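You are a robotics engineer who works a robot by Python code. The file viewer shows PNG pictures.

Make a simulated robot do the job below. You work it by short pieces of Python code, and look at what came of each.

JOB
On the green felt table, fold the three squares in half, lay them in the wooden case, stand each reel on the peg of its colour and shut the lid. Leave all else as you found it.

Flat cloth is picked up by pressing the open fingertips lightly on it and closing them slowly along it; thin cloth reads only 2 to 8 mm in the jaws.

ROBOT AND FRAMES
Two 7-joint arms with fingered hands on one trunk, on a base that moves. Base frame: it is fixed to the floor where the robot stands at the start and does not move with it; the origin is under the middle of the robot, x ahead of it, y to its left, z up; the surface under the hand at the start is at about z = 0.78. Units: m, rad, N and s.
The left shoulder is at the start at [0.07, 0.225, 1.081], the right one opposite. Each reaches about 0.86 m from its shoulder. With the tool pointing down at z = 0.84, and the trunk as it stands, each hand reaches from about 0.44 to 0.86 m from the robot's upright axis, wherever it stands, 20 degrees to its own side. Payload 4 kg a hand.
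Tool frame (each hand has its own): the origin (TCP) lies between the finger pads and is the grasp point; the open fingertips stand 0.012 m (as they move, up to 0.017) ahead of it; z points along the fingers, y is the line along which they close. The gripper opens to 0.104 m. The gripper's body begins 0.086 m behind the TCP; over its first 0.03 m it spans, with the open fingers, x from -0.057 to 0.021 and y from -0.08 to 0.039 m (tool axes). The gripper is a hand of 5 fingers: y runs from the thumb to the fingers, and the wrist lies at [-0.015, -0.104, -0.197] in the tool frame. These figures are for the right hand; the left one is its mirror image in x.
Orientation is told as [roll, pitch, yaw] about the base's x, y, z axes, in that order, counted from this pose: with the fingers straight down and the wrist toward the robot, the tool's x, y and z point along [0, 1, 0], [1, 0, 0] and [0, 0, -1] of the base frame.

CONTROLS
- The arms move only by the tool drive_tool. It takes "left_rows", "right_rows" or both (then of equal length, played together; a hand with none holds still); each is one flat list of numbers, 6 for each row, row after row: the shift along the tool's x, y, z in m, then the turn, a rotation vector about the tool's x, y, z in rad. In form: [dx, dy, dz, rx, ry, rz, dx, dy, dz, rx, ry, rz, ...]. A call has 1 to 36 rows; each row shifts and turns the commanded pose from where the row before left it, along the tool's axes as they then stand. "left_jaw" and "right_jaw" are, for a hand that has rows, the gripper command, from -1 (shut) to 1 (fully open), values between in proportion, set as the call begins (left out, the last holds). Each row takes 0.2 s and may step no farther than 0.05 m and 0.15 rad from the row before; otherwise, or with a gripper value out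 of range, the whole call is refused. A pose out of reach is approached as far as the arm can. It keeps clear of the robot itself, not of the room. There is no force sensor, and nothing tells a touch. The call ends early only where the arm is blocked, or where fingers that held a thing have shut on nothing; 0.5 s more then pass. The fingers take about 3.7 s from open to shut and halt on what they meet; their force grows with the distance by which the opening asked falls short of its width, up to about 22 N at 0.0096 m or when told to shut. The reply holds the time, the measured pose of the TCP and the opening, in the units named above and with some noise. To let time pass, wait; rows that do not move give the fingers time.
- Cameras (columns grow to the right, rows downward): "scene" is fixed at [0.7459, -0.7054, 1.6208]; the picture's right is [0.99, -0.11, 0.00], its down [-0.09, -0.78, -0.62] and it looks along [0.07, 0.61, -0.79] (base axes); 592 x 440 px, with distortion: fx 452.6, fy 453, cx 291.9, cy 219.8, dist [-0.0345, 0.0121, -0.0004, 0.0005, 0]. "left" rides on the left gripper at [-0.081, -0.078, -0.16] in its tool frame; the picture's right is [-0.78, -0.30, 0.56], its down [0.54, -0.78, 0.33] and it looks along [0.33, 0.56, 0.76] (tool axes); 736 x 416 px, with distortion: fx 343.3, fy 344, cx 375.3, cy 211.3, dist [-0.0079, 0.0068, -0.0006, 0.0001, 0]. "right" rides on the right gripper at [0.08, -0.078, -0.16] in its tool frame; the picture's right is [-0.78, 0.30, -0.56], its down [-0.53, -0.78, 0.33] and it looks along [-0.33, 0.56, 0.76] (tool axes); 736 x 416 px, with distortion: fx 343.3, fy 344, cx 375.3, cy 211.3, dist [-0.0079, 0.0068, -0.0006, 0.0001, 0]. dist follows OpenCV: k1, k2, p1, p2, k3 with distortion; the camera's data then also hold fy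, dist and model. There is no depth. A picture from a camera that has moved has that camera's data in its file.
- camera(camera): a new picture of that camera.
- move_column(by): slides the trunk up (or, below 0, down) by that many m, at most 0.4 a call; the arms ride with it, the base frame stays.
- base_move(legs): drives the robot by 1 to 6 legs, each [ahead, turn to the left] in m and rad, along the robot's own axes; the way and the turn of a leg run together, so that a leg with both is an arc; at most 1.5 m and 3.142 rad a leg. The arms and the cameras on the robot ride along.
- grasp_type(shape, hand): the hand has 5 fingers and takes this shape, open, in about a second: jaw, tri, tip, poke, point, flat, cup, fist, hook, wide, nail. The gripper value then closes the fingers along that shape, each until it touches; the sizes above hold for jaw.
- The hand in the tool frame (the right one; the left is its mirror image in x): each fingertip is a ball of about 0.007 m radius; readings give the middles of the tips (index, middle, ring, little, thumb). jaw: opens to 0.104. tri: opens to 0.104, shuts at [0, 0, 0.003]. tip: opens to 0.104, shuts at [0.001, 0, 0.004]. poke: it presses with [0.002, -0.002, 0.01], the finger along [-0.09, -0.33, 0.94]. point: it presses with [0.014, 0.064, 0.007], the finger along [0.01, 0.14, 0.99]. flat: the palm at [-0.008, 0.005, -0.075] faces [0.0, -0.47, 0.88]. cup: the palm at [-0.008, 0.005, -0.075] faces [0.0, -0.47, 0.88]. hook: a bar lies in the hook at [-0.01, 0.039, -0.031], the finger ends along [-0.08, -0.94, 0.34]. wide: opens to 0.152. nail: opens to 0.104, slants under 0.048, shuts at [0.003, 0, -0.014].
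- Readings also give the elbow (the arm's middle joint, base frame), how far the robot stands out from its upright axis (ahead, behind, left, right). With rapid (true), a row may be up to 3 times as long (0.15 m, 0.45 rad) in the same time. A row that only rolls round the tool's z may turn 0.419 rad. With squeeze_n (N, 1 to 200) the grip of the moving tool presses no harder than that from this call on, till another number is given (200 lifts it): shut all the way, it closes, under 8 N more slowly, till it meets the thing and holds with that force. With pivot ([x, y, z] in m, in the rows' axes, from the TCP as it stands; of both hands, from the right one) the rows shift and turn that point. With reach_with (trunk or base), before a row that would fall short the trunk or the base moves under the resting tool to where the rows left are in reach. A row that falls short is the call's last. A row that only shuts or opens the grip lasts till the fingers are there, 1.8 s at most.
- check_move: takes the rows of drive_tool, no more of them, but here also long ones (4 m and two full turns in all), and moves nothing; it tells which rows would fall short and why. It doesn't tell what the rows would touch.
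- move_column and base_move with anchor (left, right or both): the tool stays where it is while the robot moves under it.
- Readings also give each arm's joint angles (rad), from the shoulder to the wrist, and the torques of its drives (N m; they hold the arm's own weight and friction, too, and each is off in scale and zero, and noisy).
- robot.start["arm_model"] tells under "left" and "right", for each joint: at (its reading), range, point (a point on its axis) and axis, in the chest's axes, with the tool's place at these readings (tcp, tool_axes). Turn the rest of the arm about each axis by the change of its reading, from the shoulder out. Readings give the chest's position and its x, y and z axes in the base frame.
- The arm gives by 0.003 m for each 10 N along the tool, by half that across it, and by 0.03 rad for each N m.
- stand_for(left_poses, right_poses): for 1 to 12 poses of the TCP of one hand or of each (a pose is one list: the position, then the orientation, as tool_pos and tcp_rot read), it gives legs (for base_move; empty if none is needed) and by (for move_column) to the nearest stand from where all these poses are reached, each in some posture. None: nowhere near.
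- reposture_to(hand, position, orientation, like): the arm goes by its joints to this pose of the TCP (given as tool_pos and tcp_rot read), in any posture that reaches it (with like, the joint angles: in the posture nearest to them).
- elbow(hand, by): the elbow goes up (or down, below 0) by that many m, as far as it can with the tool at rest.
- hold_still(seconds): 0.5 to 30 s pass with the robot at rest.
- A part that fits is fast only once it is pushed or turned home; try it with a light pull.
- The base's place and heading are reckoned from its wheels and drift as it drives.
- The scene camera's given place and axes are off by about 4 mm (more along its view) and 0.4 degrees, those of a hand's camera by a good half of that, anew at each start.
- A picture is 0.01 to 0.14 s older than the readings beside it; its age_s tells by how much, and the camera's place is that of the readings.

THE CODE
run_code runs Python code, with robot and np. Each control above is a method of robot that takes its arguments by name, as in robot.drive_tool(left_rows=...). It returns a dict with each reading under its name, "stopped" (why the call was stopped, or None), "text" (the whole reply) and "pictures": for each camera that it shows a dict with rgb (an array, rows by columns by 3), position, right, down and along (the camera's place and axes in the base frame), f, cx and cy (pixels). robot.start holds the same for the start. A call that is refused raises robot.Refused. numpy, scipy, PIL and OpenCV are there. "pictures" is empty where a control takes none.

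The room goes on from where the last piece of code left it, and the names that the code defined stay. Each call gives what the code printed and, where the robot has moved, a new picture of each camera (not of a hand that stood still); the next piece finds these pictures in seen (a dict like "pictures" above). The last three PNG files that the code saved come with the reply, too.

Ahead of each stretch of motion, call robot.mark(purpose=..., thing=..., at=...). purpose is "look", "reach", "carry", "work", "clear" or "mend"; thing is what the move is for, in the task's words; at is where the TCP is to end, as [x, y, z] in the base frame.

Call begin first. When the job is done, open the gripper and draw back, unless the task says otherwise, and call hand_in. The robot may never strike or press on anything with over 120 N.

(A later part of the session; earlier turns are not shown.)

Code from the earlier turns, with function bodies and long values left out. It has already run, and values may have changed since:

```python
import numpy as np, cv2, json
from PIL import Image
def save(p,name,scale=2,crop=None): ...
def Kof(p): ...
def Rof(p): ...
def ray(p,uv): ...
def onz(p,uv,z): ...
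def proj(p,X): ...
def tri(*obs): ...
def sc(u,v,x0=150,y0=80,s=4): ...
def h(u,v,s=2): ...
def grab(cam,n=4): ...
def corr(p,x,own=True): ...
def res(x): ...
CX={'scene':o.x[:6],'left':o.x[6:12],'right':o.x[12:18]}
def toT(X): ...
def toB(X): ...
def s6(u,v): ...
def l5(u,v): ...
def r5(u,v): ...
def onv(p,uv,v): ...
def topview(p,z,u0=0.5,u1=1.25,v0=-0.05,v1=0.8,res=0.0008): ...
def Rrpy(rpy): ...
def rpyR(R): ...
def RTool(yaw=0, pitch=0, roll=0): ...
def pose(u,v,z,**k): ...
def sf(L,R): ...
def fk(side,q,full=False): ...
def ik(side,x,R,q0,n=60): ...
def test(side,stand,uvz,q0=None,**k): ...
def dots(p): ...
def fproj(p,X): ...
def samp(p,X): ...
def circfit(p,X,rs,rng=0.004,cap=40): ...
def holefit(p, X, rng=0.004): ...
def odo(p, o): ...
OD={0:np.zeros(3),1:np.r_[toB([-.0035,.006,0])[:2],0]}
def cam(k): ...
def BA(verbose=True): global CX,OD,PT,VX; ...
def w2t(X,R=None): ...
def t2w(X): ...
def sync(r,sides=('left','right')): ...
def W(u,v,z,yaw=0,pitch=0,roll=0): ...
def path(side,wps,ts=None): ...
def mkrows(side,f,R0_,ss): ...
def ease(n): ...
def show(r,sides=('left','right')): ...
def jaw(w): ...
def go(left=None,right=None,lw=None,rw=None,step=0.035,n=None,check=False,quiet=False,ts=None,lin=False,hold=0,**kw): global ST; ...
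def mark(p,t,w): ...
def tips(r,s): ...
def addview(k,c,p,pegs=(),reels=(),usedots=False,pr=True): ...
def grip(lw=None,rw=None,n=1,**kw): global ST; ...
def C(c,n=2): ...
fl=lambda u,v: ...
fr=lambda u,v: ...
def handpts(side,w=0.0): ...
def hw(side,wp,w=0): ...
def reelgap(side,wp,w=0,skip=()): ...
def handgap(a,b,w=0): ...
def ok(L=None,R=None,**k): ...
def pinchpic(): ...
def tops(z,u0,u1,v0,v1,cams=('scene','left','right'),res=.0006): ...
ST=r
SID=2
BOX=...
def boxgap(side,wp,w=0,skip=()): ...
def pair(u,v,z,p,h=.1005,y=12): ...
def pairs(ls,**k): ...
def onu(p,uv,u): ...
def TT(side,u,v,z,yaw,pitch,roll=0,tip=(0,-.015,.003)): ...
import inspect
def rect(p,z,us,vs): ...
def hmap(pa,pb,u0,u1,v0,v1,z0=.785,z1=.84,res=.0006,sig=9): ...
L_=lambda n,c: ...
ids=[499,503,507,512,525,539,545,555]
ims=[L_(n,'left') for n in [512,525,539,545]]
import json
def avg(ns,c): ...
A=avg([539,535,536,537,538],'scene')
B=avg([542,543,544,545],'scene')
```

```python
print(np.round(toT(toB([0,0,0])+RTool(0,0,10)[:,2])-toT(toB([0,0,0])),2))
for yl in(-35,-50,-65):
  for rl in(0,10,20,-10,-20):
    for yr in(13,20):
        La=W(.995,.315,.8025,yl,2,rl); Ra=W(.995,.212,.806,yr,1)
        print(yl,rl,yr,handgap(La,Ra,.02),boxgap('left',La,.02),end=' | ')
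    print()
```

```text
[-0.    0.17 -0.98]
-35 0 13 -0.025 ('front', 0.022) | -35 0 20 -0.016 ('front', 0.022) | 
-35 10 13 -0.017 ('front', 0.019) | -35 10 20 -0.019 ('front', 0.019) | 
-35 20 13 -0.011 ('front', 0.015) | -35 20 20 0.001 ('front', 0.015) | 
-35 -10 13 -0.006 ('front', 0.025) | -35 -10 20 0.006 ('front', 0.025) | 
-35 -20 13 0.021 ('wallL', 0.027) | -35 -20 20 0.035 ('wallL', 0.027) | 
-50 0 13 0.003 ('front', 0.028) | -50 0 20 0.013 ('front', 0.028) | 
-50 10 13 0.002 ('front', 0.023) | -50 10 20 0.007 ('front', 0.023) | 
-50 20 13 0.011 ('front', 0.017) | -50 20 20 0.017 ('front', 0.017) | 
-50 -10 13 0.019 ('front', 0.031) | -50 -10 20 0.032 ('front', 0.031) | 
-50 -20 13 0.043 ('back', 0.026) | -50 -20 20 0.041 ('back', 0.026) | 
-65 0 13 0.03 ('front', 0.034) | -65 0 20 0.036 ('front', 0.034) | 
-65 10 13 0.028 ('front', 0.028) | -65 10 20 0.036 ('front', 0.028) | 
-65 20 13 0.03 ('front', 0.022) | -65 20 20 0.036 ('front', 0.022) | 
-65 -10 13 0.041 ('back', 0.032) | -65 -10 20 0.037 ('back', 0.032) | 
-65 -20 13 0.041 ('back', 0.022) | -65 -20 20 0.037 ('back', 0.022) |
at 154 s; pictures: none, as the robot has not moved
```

```python
Lm=W(.978,.315,.845,-52,4); La=W(.985,.306,.803,-65,0)
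Rm=W(.985,.198,.845,13,4); Ra=W(.995,.214,.8065,13,1)
print(ok([Lm,La],[Rm,Ra]),handgap(Lm,Rm,.02),handgap(La,Ra,.02),boxgap('left',Lm,.02),boxgap('left',La,.02),boxgap('right',Rm,.02))
print(handgap(W(.968,.326,.875,-32,7),W(.972,.165,.875,13,7),.02))
if ok([Lm,La],[Rm,Ra])[0] and handgap(Lm,Rm,.02)>.01:
    mark('mend','purple square',Ra)
    go([Lm,La],[Rm,Ra],n=9)
    print(np.round(tips(ST,'left'),4)); print(np.round(tips(ST,'right'),4))
```

```text
(False, 'left hand would fall short: row 8 (row 8: the arm is stretched; short by 0.012 m and 0.052 rad; the last pose is in reach with the trunk moved by -0.05 m; with reach_with the robot looks for a place from which the rows are in reach)') 0.026 0.016 ('front', 0.027) ('front', 0.025) ('front', 0.028)
0.034
at 154 s; pictures: scene
```

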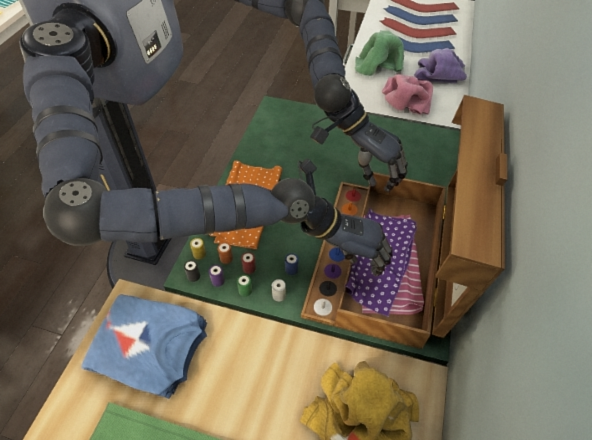

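```python
for yl,pl_,rl in((-50,12,0),(-50,18,0),(-55,12,4),(-55,18,4),(-60,10,8),(-45,20,-3),(-50,22,0)):
    La=TT('left',.985,.318,.7992,yl,pl_,rl,tip=(0,-.018,.003))
    Lm=W(.98,.318,.848,yl*.8,pl_*.9,rl*.8)
    print(yl,pl_,rl,ok([Lm,La],[Rm,Ra]),handgap(Lm,Rm,.02),handgap(La,Ra,.02),boxgap('left',La,.02))
```

```text
-50 12 0 (True, 'every row is in reach') 0.021 0.019 ('front', 0.023)
-50 18 0 (True, 'every row is in reach') 0.035 0.036 ('front', 0.02)
-55 12 4 (True, 'every row is in reach') 0.026 0.026 ('front', 0.023)
-55 18 4 (True, 'every row is in reach') 0.04 0.035 ('front', 0.019)
-60 10 8 (True, 'every row is in reach') 0.027 0.029 ('front', 0.023)
-45 20 -3 (True, 'every row is in reach') 0.034 0.035 ('front', 0.019)
-50 22 0 (True, 'every row is in reach') 0.044 0.039 ('front', 0.017)
at 154 s; pictures: scene
```

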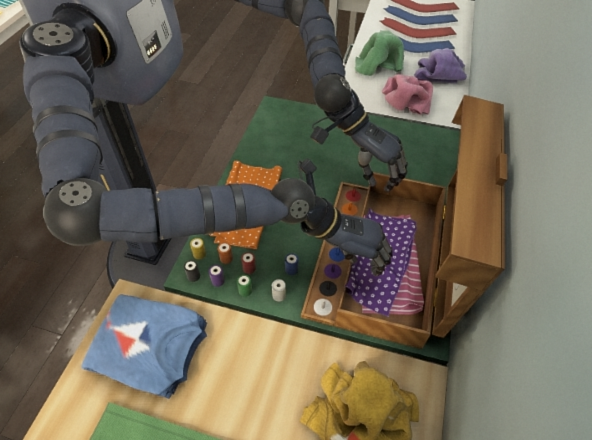

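```python
La=TT('left',.985,.314,.799,-50,15,0,tip=(0,-.018,.003)); Lm=W(.983,.315,.848,-41,14)
assert ok([Lm,La],[Rm,Ra])[0]
mark('mend','purple square',Ra)
go([Lm,La],[Rm,Ra],n=9)
print(np.round(tips(ST,'left'),4)); print(np.round(tips(ST,'right'),4))
save(C('scene',4),'a.png',6,(320,190,440,330))
```

```text
left t 156.2 at [0.9959 0.3017 0.8071] err [0.3 0.4 0.5] rot [-0.003 -0.001  0.002] w 0.0214 q [1.192, -0.031, -1.562, 0.688, 1.527, -0.394, -0.269] el [0.68 0.61 1.06]
right t 156.2 at [0.9943 0.2137 0.8069] err [-0.7 -0.3  0.4] rot [-0.003  0.001  0.008] w 0.0207 q [1.258, 0.616, -1.604, 1.19, -2.086, 0.679, -2.58] el [0.64 0.02 1.09]
[[1.0025 0.285  0.8077]
 [1.0156 0.2959 0.8081]
 [1.027  0.3062 0.8117]
 [1.0388 0.316  0.8241]
 [0.9845 0.3141 0.799 ]]
[[1.0109 0.2239 0.803 ]
 [1.0147 0.207  0.8032]
 [1.0183 0.1903 0.8071]
 [1.0239 0.1759 0.8198]
 [0.9762 0.2088 0.8041]]
at 156 s; pictures: scene, right, left, a.png
```

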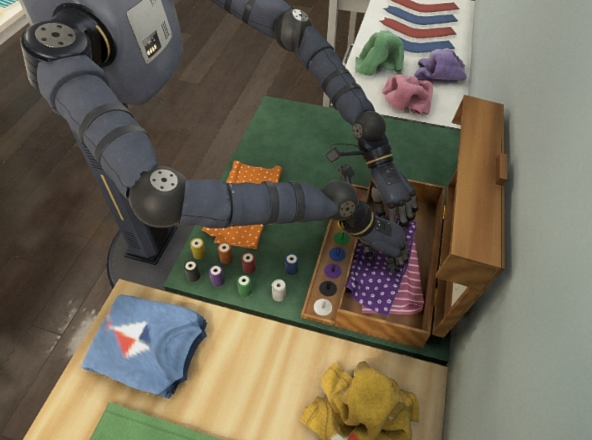

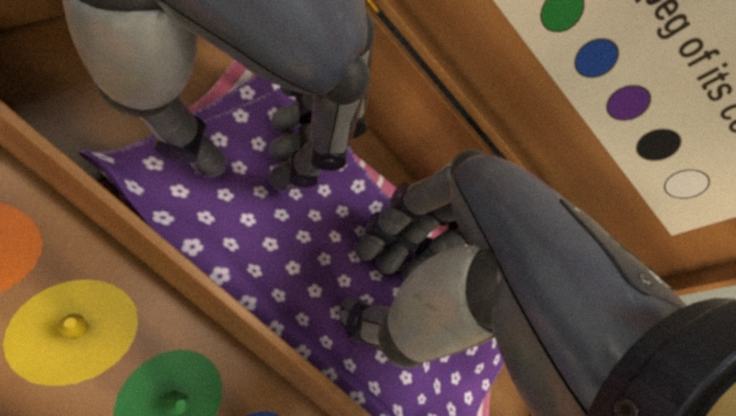

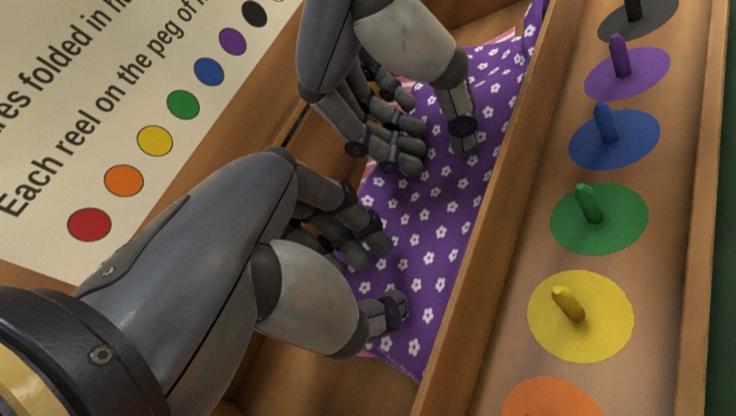

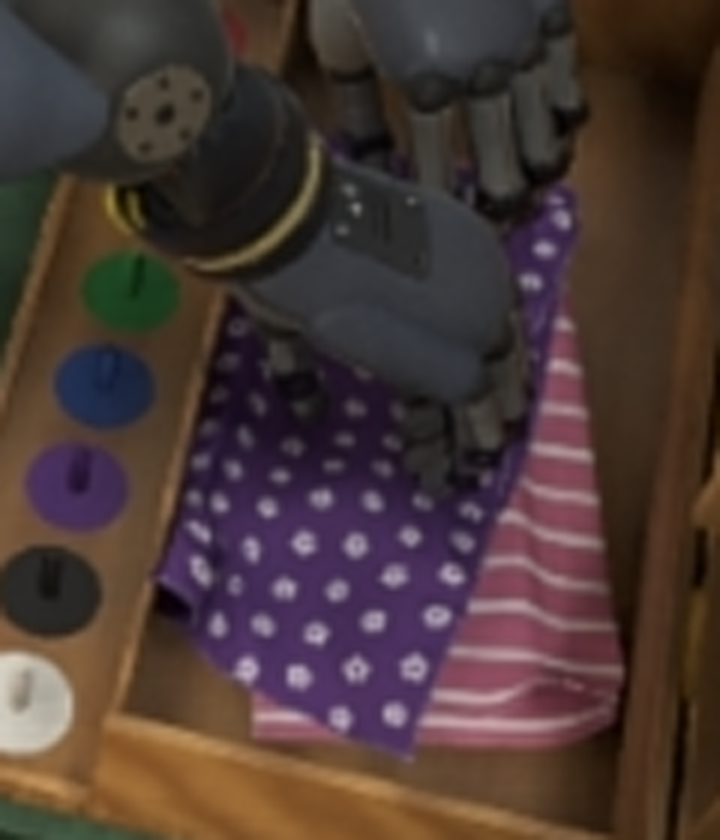

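```python
Rb=W(.999,.118,.8065,13,1); Rc=W(.975,.125,.875,13,6)
print(ok(None,[Rb,Rc]),boxgap('right',Rb,.02))
mark('mend','purple square',Rb)
go(None,[Rb],n=8)
go(None,[Rc],n=4)
ps=C('scene',8); pl=C('left',4); pr=C('right',6)
save(ps,'a.png',8,(330,190,440,330))
```

```text
(True, 'every row is in reach') ('wallR', 0.022)
right t 158.9 at [0.9989 0.1188 0.8066] err [-0.1  0.8  0.1] rot [-0.003  0.001  0.008] w 0.0207 q [1.241, 0.731, -1.567, 1.08, -1.822, 0.609, -2.939] el [ 0.62 -0.01  1.1 ]
right t 160.2 at [0.9749 0.125  0.8749] err [-0.1 -0.  -0.1] rot [-0.001  0.006  0.005] w 0.0207 q [1.316, 0.899, -1.552, 1.396, -1.991, 0.661, -2.71] el [ 0.58 -0.05  1.13]
at 160 s; pictures: scene, right, a.png
```

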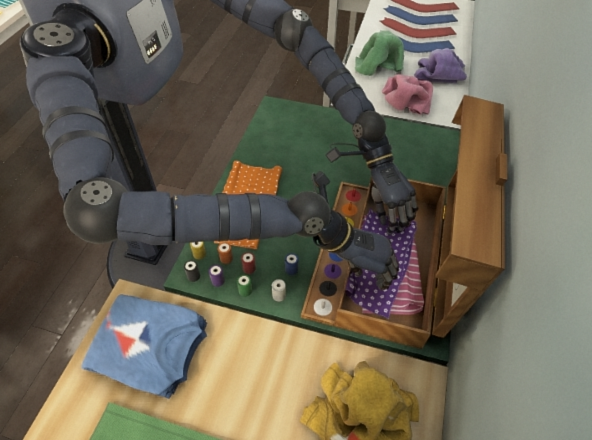

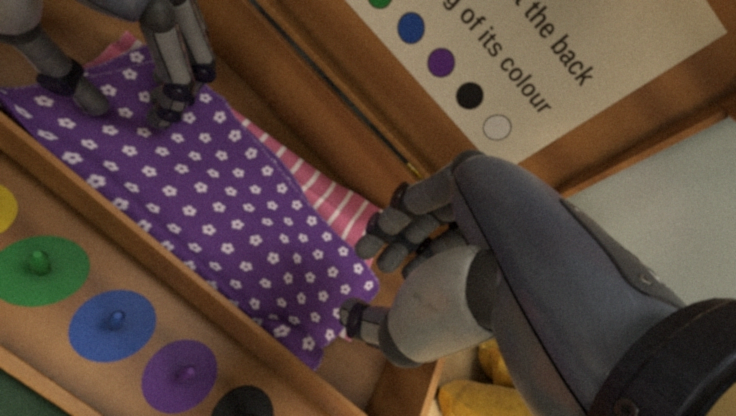

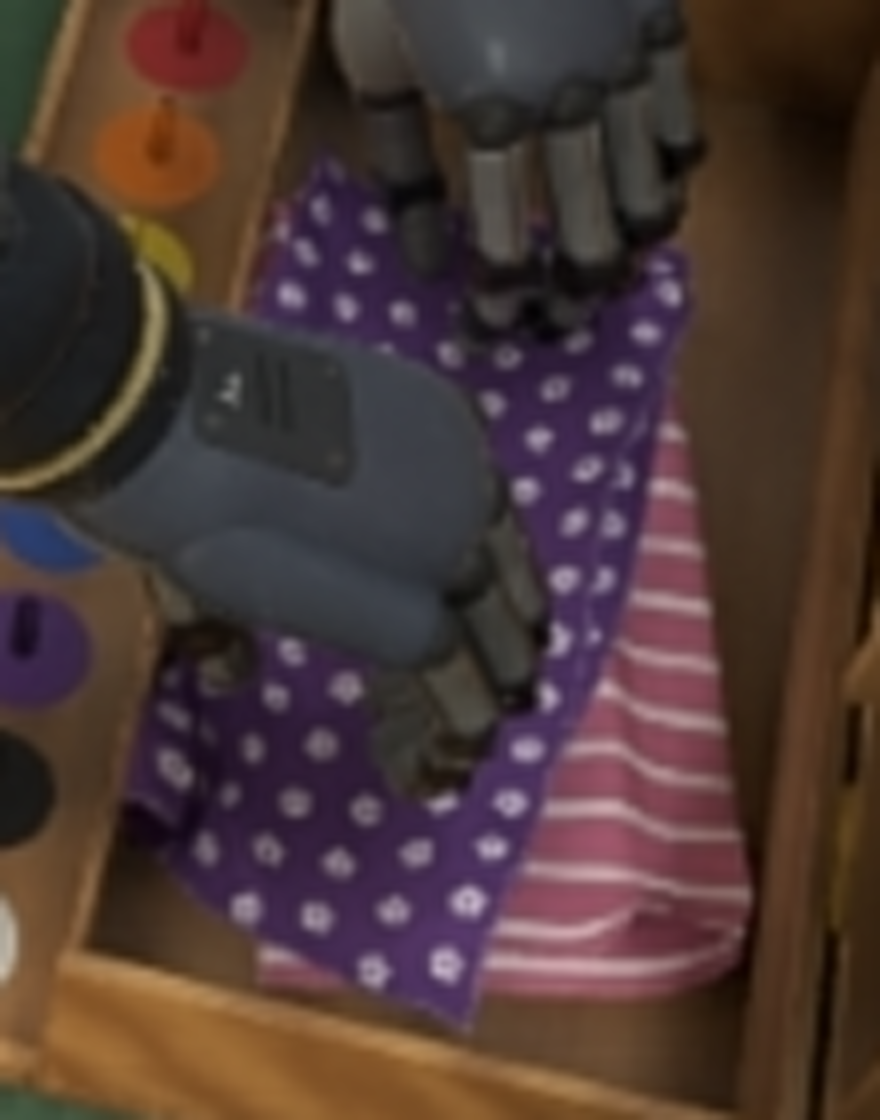

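```python
save(pr,'a.png',4.5,(190,130,420,380))
save(pl,'b.png',4.5,(340,0,580,220))
us,vs,zs,S=hmap(pl,pr,.92,1.11,.05,.37)
Z=zs[S.argmax(0)]; Q=S.max(0)
print('v   ',np.round(np.arange(.27,.08,-.015),3))
for u in np.arange(1.06,.935,-.01):
    i=np.abs(us-u).argmin(); print('%.2f'%u,[int(round((Z[i,np.abs(vs-v).argmin()]-.788)*1000)) if Q[i,np.abs(vs-v).argmin()]>.6 else -9 for v in np.arange(.27,.08,-.015)])
```

```text
v    [0.27  0.255 0.24  0.225 0.21  0.195 0.18  0.165 0.15  0.135 0.12  0.105 0.09 ]
1.06 [-9, -9, -9, -9, -9, 17, 17, 17, 17, 3, -9, -9, -9]
1.05 [-9, -9, -9, -9, -9, 8, 8, 6, 16, -9, 52, -9, -9]
1.04 [-9, 15, 15, 14, 11, 8, 5, 6, 7, 16, 14, 31, -9]
1.03 [-9, 5, 5, 4, 4, 5, 5, 5, 7, 11, 13, 15, 11]
1.02 [4, 5, 4, 4, 4, 5, 5, 5, 5, 7, 8, 5, 10]
1.01 [3, 3, 4, 3, 3, 5, 8, 8, 5, 6, 6, 5, -9]
1.00 [3, 5, 5, 3, 3, 5, 10, 8, 5, 3, 3, 4, -9]
0.99 [3, 5, 5, 3, 3, 5, 9, 10, 7, 4, 3, 3, -9]
0.98 [3, 3, 3, 3, 3, 3, 6, 10, 8, 5, 5, 5, 3]
0.97 [3, 3, 3, 3, 3, 3, 5, 8, 25, 7, 7, 5, -9]
0.96 [5, -9, -9, 43, 43, -9, -9, 10, 26, -9, -9, -9, -9]
0.95 [35, 33, 32, 43, 43, -9, -9, -9, -9, 26, 32, -9, -9]
0.94 [36, 33, 32, 32, 32, 33, 33, -9, -9, 43, -9, 32, -9]
at 160 s; pictures: a.png, b.png
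```

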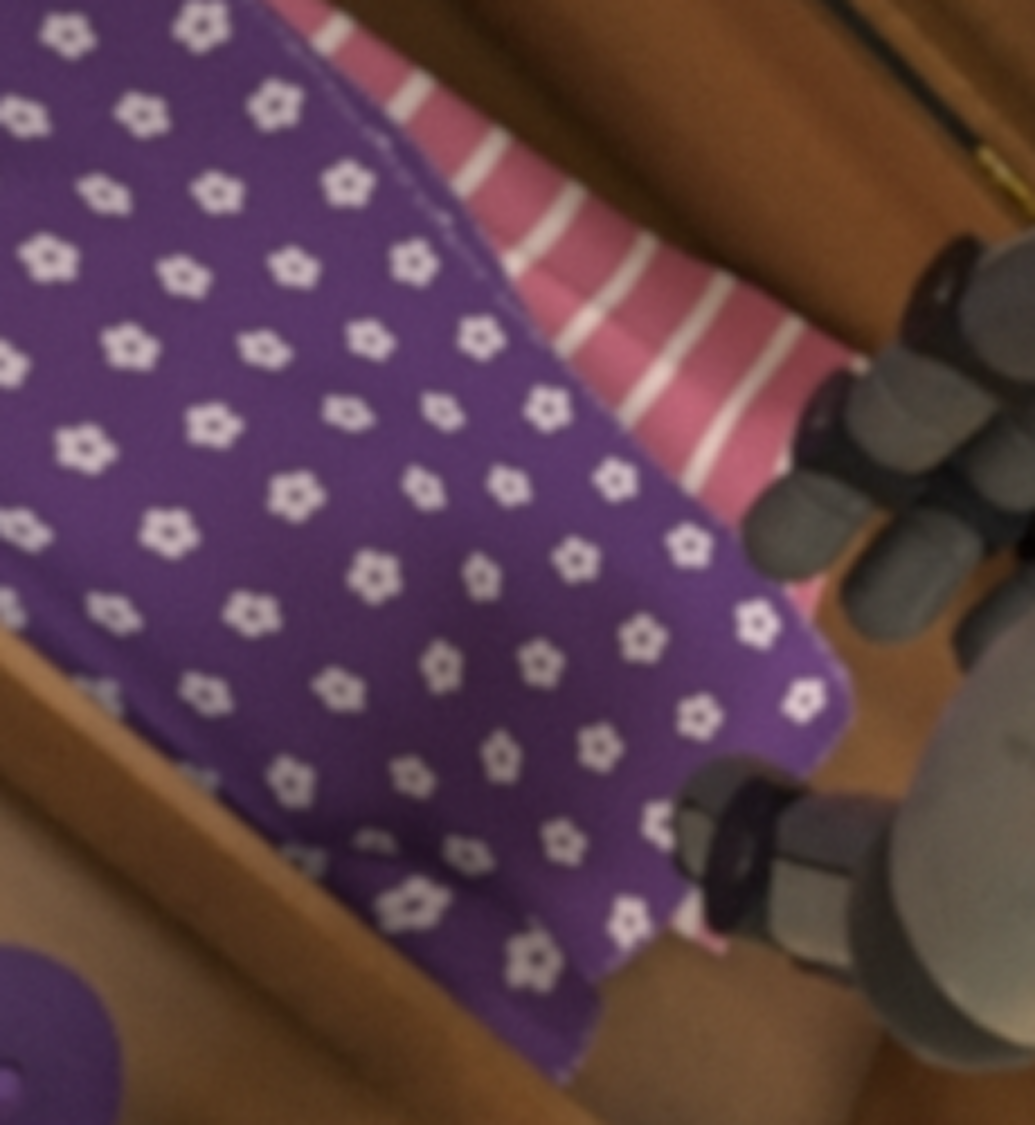

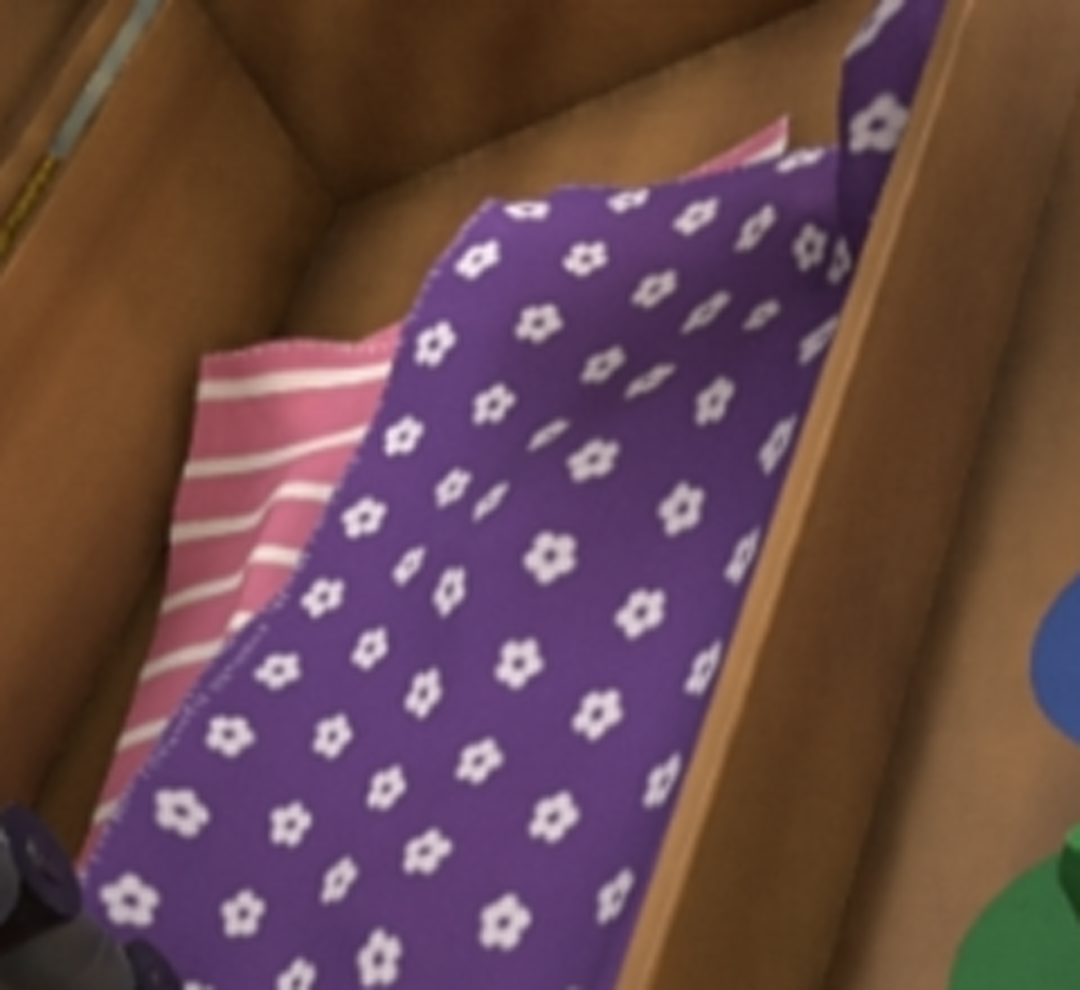

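```python
from scipy import ndimage as ndi
def flowers(p,z,u0=.93,u1=1.07,v0=.07,v1=.36,res=.0003):
    us=np.arange(u1,u0,-res); vs=np.arange(v1,v0,-res); im=rect(p,z,us,vs).astype('f4')
    g=im[...,1]; bg=cv2.medianBlur(im[...,1].astype('u1'),61).astype('f4'); d=(g-bg)
    m=ndi.binary_fill_holes(cv2.GaussianBlur(d,(0,0),2)>.35*np.percentile(d,98)); lab,n=ndi.label(m); out=[]
    for i,s in enumerate(ndi.find_objects(lab)):
        k=lab[s]==i+1; a=k.sum()*res*res
        if not(25e-6<a<140e-6) or max(k.shape)*res>.02: continue
        k2=ndi.binary_dilation(lab==i+1,iterations=4); w=np.clip(d,0,None)*k2; r,c=ndi.center_of_mass(w)
        out.append((u1-r*res,v1-c*res,z))
    return np.array(out)
def ftri(pa,pb,z=.794,tol=.0007):
    A=flowers(pa,z); B=flowers(pb,z); ca=toT(pa['position']); cb=toT(pb['position']); out=[]
    for a in A:
        best=None
        for b in B:
            if np.linalg.norm(a-b)>.014: continue
            da=(a-ca)/np.linalg.norm(a-ca); db=(b-cb)/np.linalg.norm(b-cb)
            t=np.linalg.lstsq(np.c_[da,-db],cb-ca,rcond=None)[0]; X=ca+t[0]*da; Y=cb+t[1]*db; e=np.linalg.norm(X-Y)
            if X[2]>.787 and (best is None or e<best[0]): best=(e,(X+Y)/2)
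        if best and best[0]<.003: out.append(np.r_[best[1],best[0]])
    return np.array(out)
pl=C('left',10); pr=C('right',10)
F=ftri(pl,pr); print(len(F),np.round(np.median(F[:,3])*1000,2))
t=topview(pr,.794,.92,1.08,.06,.30,.00022).copy()
for u,v,z,e in F: cv2.putText(t,'%.1f'%((z-.788)*1000),(int((.30-v)/.00022)-18,int((1.08-u)/.00022)+38),0,.65,(0,255,0),2)
Image.fromarray(t).save('a.png')
```

```text
56 0.22
at 160 s; pictures: a.png
```

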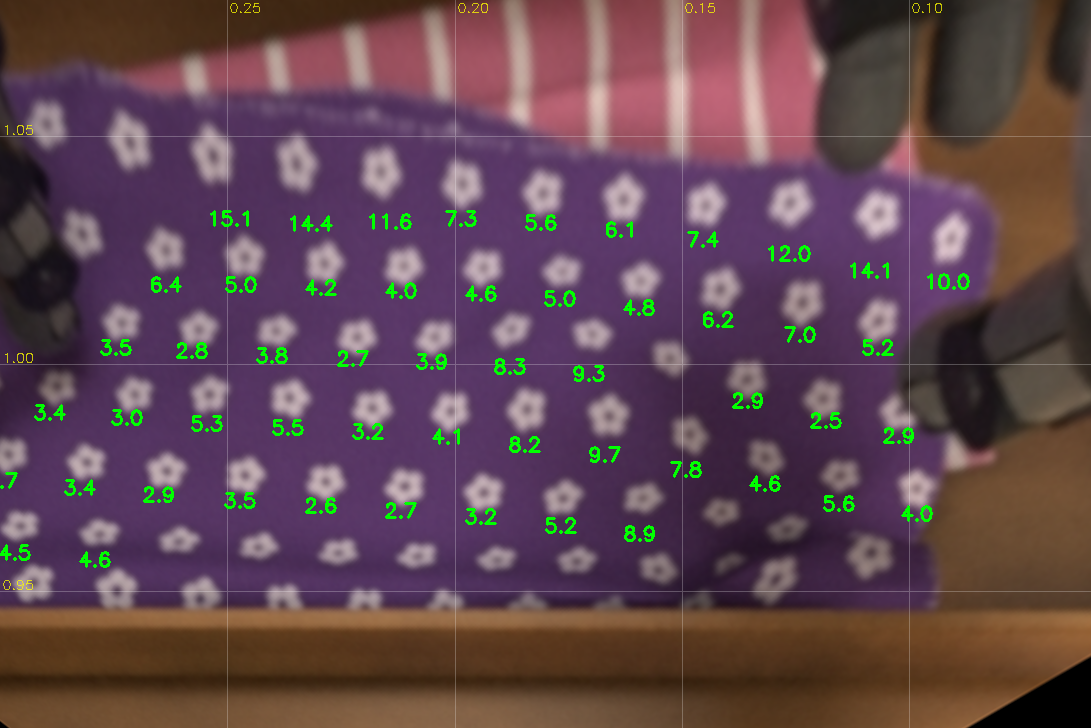

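```python
def Cf(ns,c):
    p=json.load(open('pics/%03d_%s.json'%(ns[0],c))); p={k:(np.array(v) if isinstance(v,list) else v) for k,v in p.items()}
    p['rgb']=avg(ns,c); return odo(corr(p,CX[c]),OD[SID])
try:
    ql=Cf(list(range(582,592)),'left'); qr=Cf(list(range(592,602)),'right')
    F0=ftri(ql,qr); print(len(F0),np.round(np.median(F0[:,3])*1000,2))
    t=topview(qr,.794,.92,1.08,.06,.36,.00022).copy()
    for u,v,z,e in F0: cv2.putText(t,'%.1f'%((z-.788)*1000),(int((.36-v)/.00022)-18,int((1.08-u)/.00022)+38),0,.65,(0,255,0),2)
    Image.fromarray(t).save('a.png')
except Exception as e: print(repr(e))
```

```text
86 0.12
at 160 s; pictures: a.png
```

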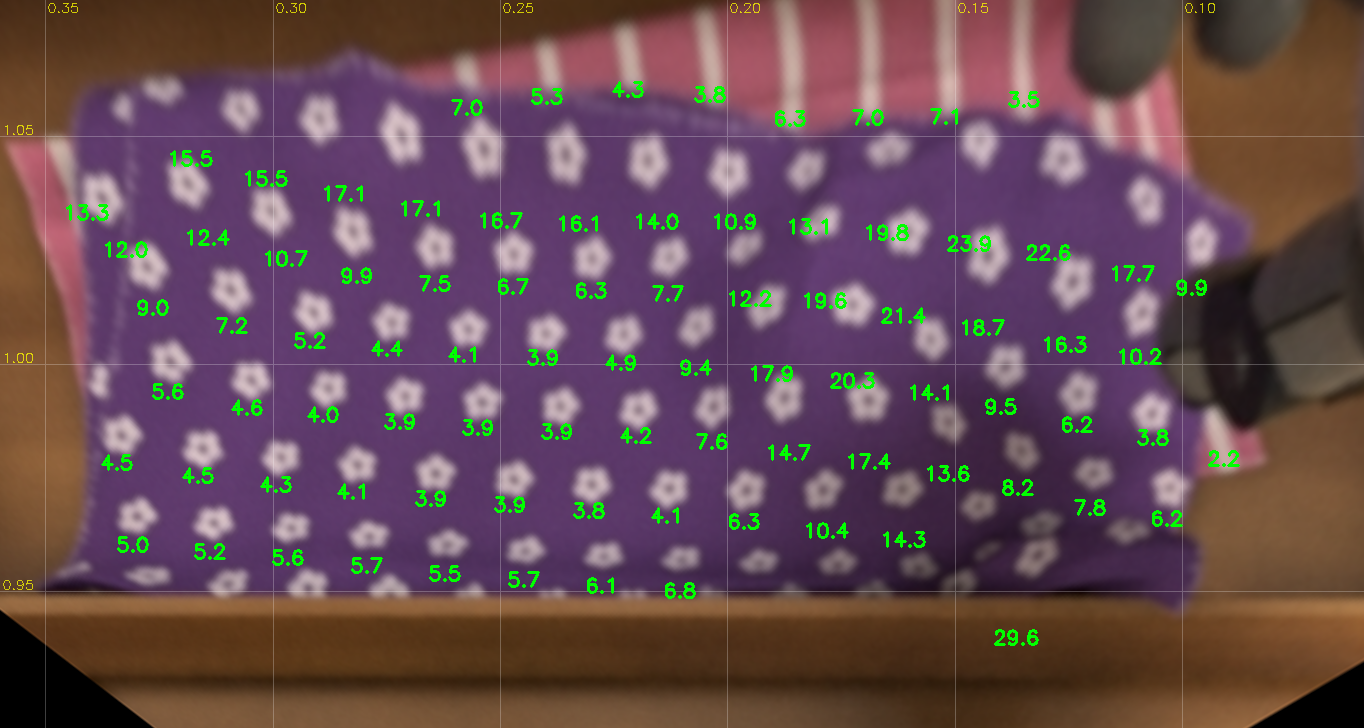

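```python
Ls=[W(.975,.318,.86,-42,12),W(.86,.37,.895,-22,6),W(.73,.398,.875,-14,1),W(.70,.40,.835,-13,0)]
Rs=[W(.955,.128,.885,13,6),W(.86,.165,.895,13,4),W(.74,.198,.875,13,1),W(.71,.203,.835,13,0)]
print(ok(Ls,Rs))
for a,b in zip(Ls,Rs): print(handgap(a,b,.036),boxgap('left',a,.036),boxgap('right',b,.036),reelgap('right',b,.036))
print(reelgap('right',W(.72,.203,.792,13,0),.036),reelgap('right',W(.70,.203,.792,13,0),.036))
```

```text
(True, 'every row is in reach')
0.095 ('front', 0.028) ('front', 0.049) ('blue', np.float64(0.1107))
0.053 ('wallL', 0.055) ('pegs', 0.071) ('blue', np.float64(0.0597))
0.027 ('pegs', 0.137) ('pegs', 0.128) ('blue', np.float64(0.0567))
0.021 ('pegs', 0.149) ('pegs', 0.136) ('red', np.float64(0.0351))
('blue', np.float64(0.024)) ('red', np.float64(0.0247))
at 160 s; pictures: scene
```

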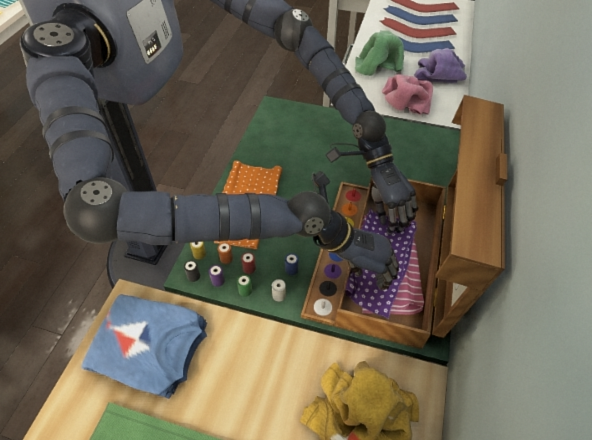

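```python
mark('reach','orange square',Ls[-1])
go(Ls,Rs,n=14)
ps=C('scene',8); pl=C('left',6); pr=C('right',6)
Image.fromarray(np.hstack([topview(p,.782,.54,.78,.12,.48,.0006) for p in(ps,pl,pr)])).save('top.png')
save(ps,'a.png',6,(320,180,450,340))
```

```text
left t 163.5 at [0.7003 0.3994 0.8349] err [ 0.3 -0.6 -0.1] rot [-0.004  0.001  0.   ] w 0.0214 q [1.243, 0.323, -1.803, 2.129, 0.482, -1.531, 1.702] el [0.68 0.73 1.07]
right t 163.5 at [0.709  0.2019 0.836 ] err [-1.  -1.1  1. ] rot [-0.002 -0.003  0.008] w 0.0207 q [1.079, 1.241, -1.639, 2.349, -2.691, 0.99, -1.948] el [ 0.48 -0.11  1.12]
at 163 s; pictures: scene, right, left, top.png, a.png
```

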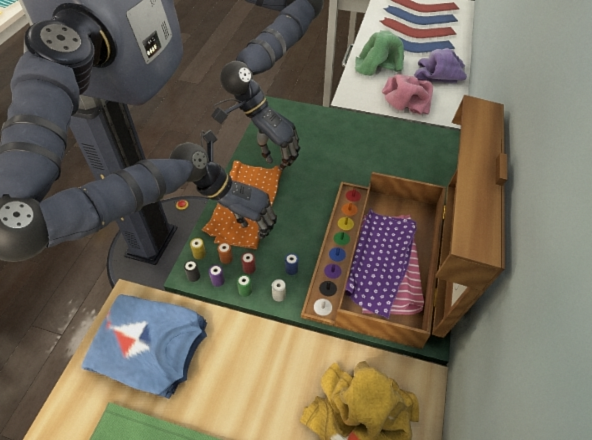

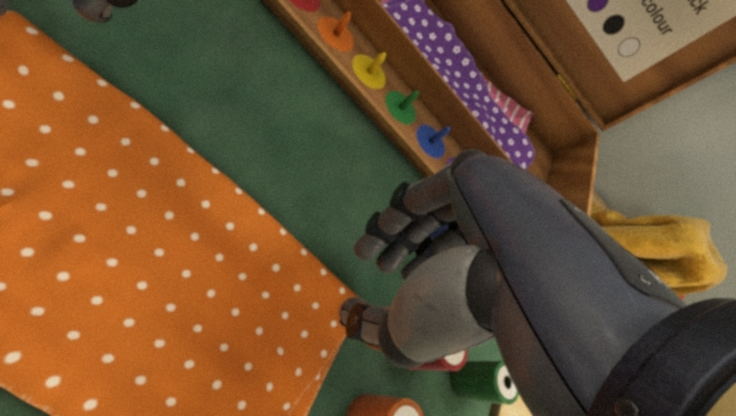

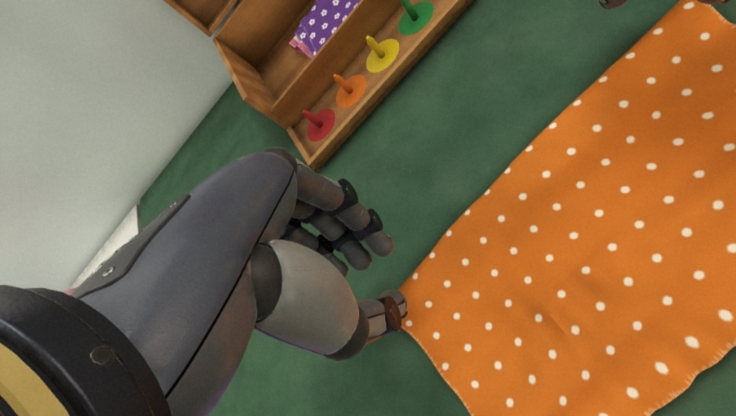

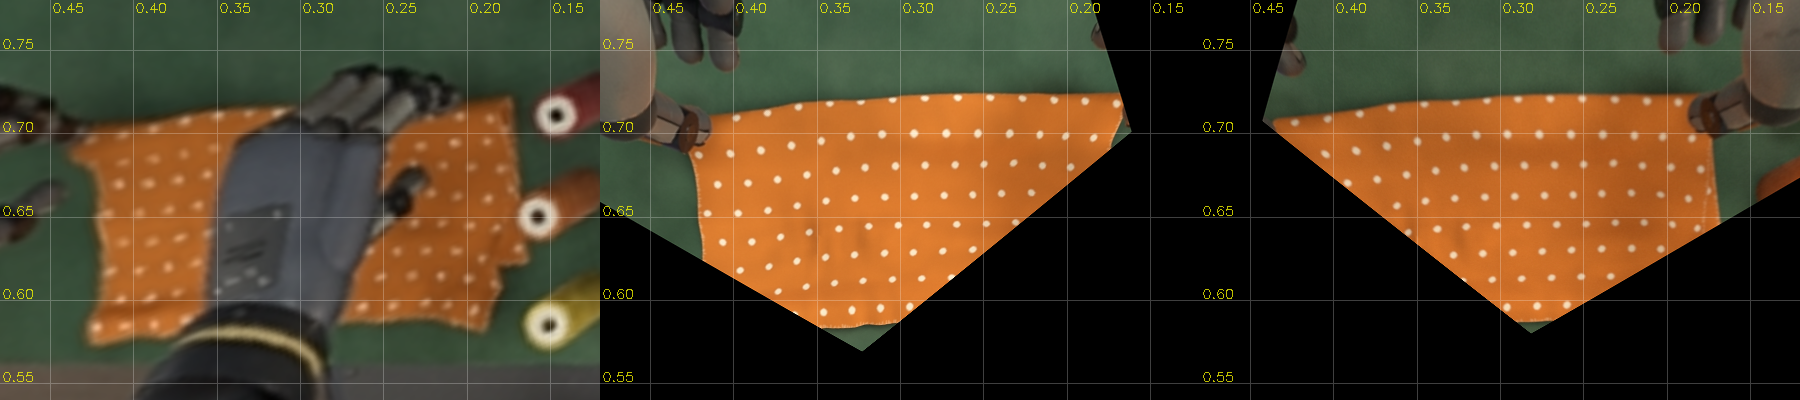

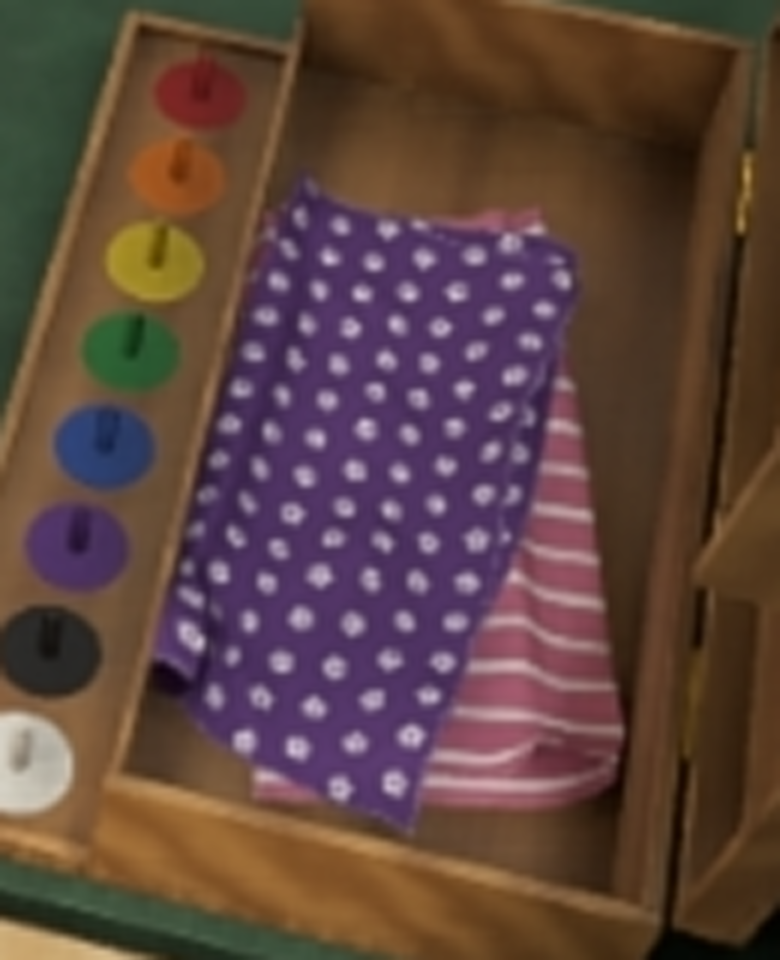

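```python
L1=W(.697,.398,.7918,-13,2); R1=W(.706,.200,.7915,13,2)
print(handgap(L1,R1,.036),reelgap('right',R1,.036),reelgap('right',W(.728,.200,.7915,13,2),.036),ok([L1],[R1]))
mark('reach','orange square',L1)
go([L1],[R1],lw=.036,rw=.036,n=6,squeeze_n=10)
print(np.round(tips(ST,'left'),4)); print(np.round(tips(ST,'right'),4))
pinchpic()
```

```text
0.024 ('red', np.float64(0.0235)) ('blue', np.float64(0.0166)) (True, 'every row is in reach')
left t 165.2 at [0.6971 0.3977 0.7928] err [ 0.1 -0.3  1. ] rot [-0.002  0.004 -0.002] w 0.0373 q [1.178, 0.305, -1.894, 2.066, 0.344, -1.484, 1.754] el [0.67 0.72 1.05]
right t 165.2 at [0.7049 0.1993 0.7934] err [-1.1 -0.7  1.9] rot [0.001 0.009 0.008] w 0.034 q [0.66, 1.21, -1.326, 2.278, -2.841, 0.944, -1.995] el [ 0.46 -0.11  1.08]
[[0.7205 0.3864 0.7902]
 [0.7233 0.4028 0.7894]
 [0.7276 0.4184 0.7931]
 [0.7333 0.4323 0.8054]
 [0.6716 0.4036 0.7896]]
[[0.7274 0.2117 0.7893]
 [0.732  0.1946 0.7906]
 [0.7359 0.1781 0.7943]
 [0.7406 0.1647 0.8072]
 [0.6803 0.1937 0.79  ]]
at 165 s; pictures: scene, right, left, p.png
```

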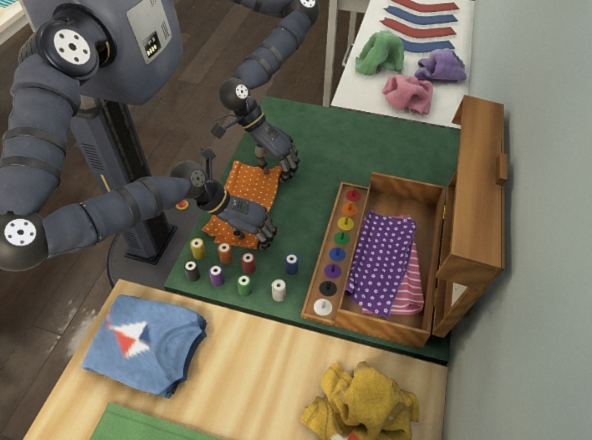

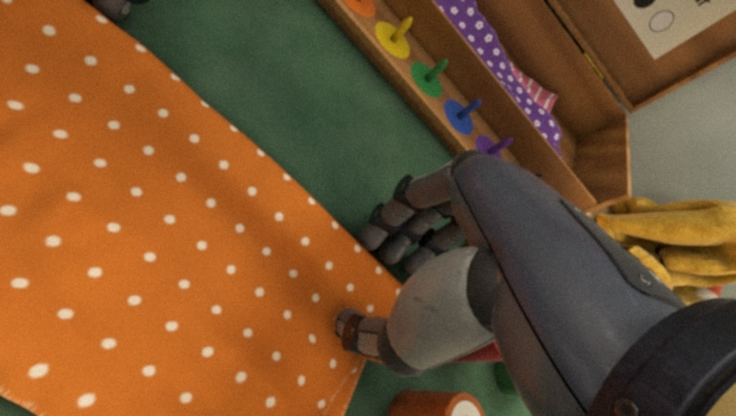

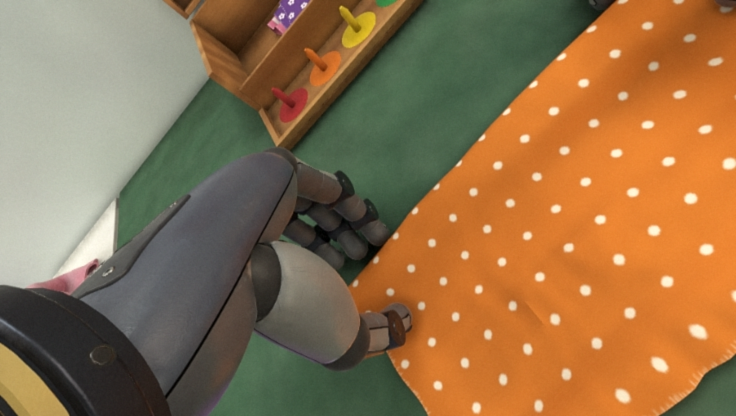

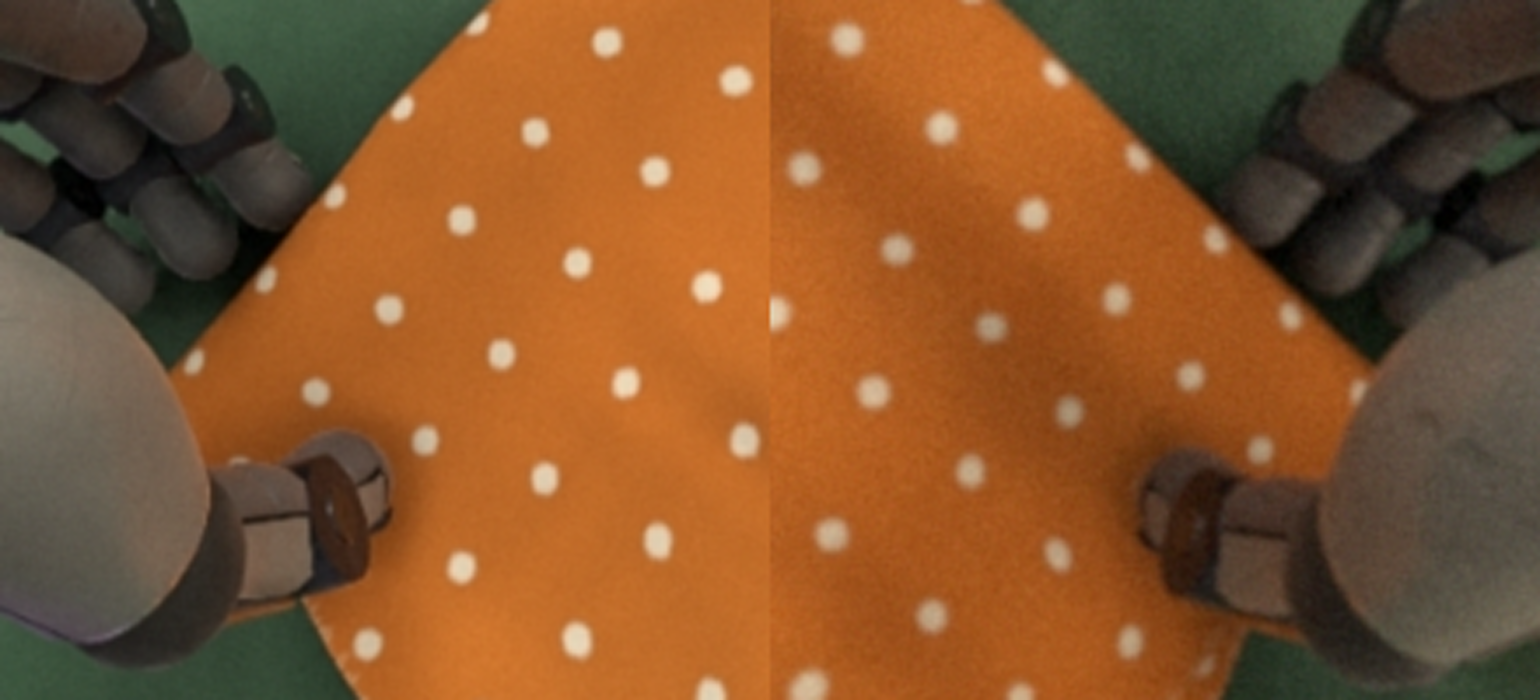

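```python
L2=W(.707,.398,.7918,-13,2); R2=W(.728,.199,.7912,13,2)
mark('work','orange square',R2)
go([L2],[R2],n=4)
print(np.round(tips(ST,'left')[[0,1,4]],4)); print(np.round(tips(ST,'right')[[0,1,4]],4))
ps=C('scene',6); pl=C('left',2); pr=C('right',2)
Image.fromarray(np.hstack([topview(p,.782,.54,.78,.12,.48,.0006) for p in(ps,pl,pr)])).save('top.png')
```

```text
left t 166.5 at [0.7066 0.3978 0.793 ] err [-0.4 -0.2  1.2] rot [-0.001  0.006  0.   ] w 0.0366 q [1.185, 0.311, -1.881, 2.046, 0.358, -1.457, 1.735] el [0.67 0.73 1.06]
right t 166.5 at [0.7268 0.1981 0.7935] err [-1.2 -0.9  2.3] rot [0.003 0.004 0.008] w 0.0357 q [0.696, 1.178, -1.318, 2.218, -2.789, 0.927, -2.037] el [ 0.47 -0.1   1.07]
[[0.7301 0.3865 0.7903]
 [0.7328 0.4029 0.7895]
 [0.6827 0.4044 0.7889]]
[[0.7492 0.2105 0.7896]
 [0.7539 0.1934 0.7908]
 [0.7007 0.1917 0.7909]]
at 167 s; pictures: scene, right, left, top.png
```

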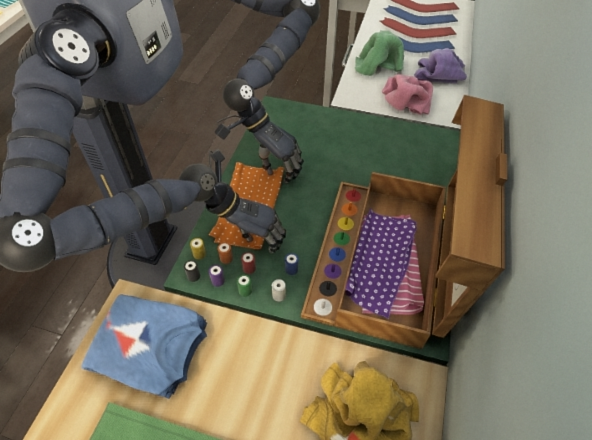

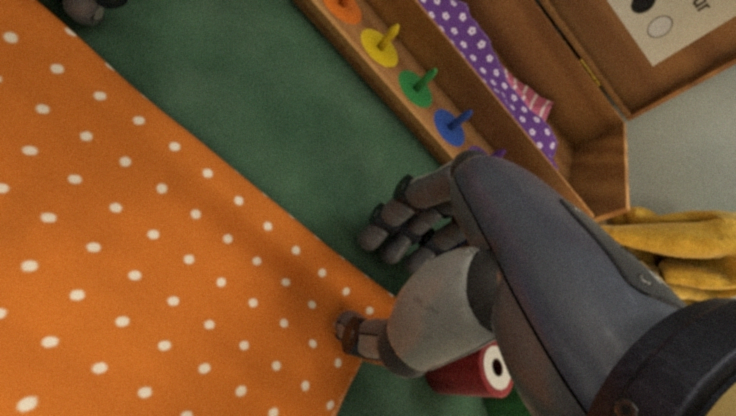

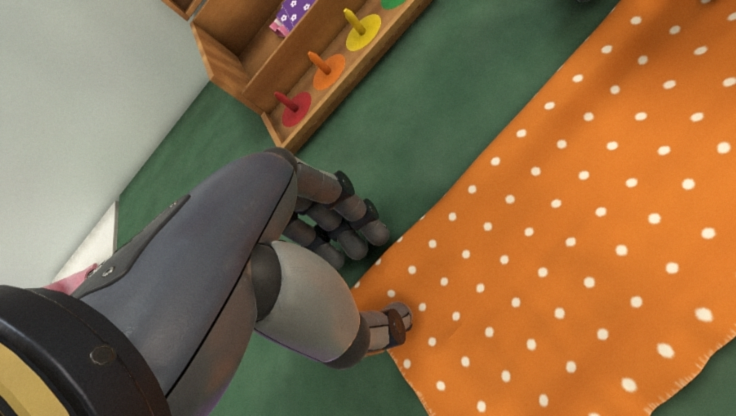

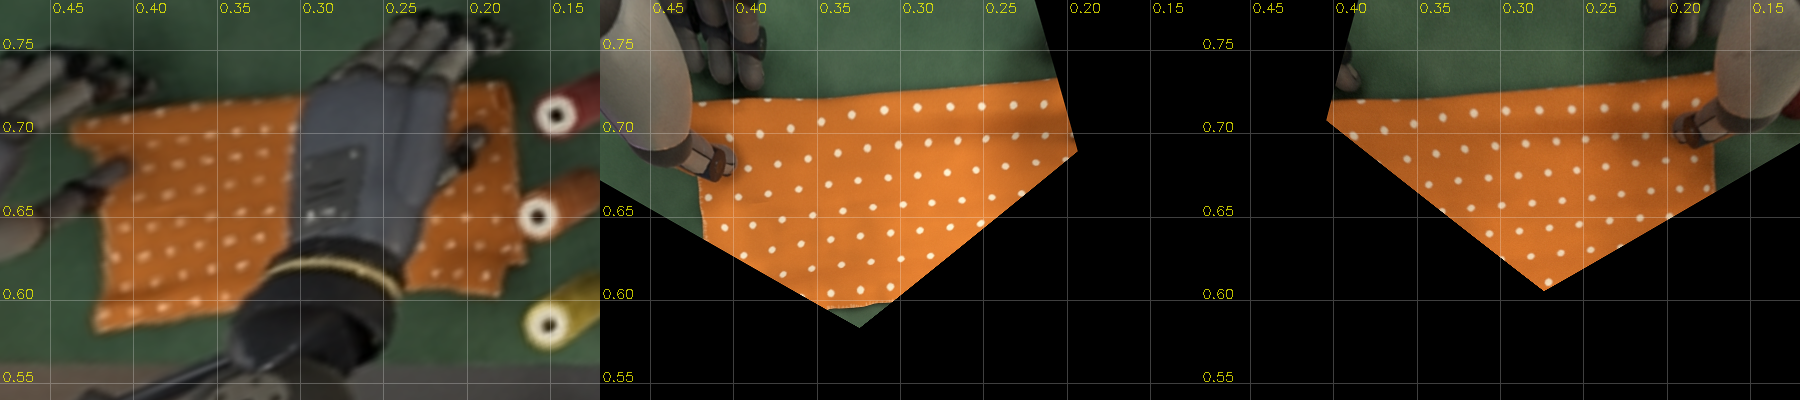

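```python
L3=W(.711,.398,.7918,-13,1); R3=W(.730,.199,.7912,13,1)
mark('reach','orange square',R3)
go([L3],[R3],lw=0,rw=0,n=7,lin=True,hold=3,squeeze_n=10)
print(np.round(tips(ST,'left')[[0,1,4]],4)); print(np.round(tips(ST,'right')[[0,1,4]],4))
pinchpic()
ps=C('scene',6); pl=C('left',2); pr=C('right',2)
Image.fromarray(np.hstack([topview(p,.782,.54,.78,.12,.48,.0006) for p in(ps,pl,pr)])).save('top.png')
```

```text
left t 168.7 at [0.7113 0.3977 0.7939] err [ 0.3 -0.3  2.1] rot [-0.005  0.002 -0.002] w 0.0 q [1.19, 0.316, -1.869, 2.032, 0.38, -1.44, 1.717] el [0.67 0.73 1.06]
right t 168.7 at [0.7289 0.1981 0.7932] err [-1.1 -0.9  2. ] rot [0.    0.001 0.007] w 0.0 q [0.712, 1.168, -1.319, 2.208, -2.754, 0.939, -2.058] el [ 0.47 -0.1   1.07]
[[0.7129 0.3894 0.7896]
 [0.7162 0.4078 0.7896]
 [0.7026 0.3996 0.7895]]
[[0.73   0.2059 0.7883]
 [0.733  0.1875 0.7882]
 [0.7207 0.196  0.789 ]]
at 169 s; pictures: scene, right, left, p.png, top.png
```

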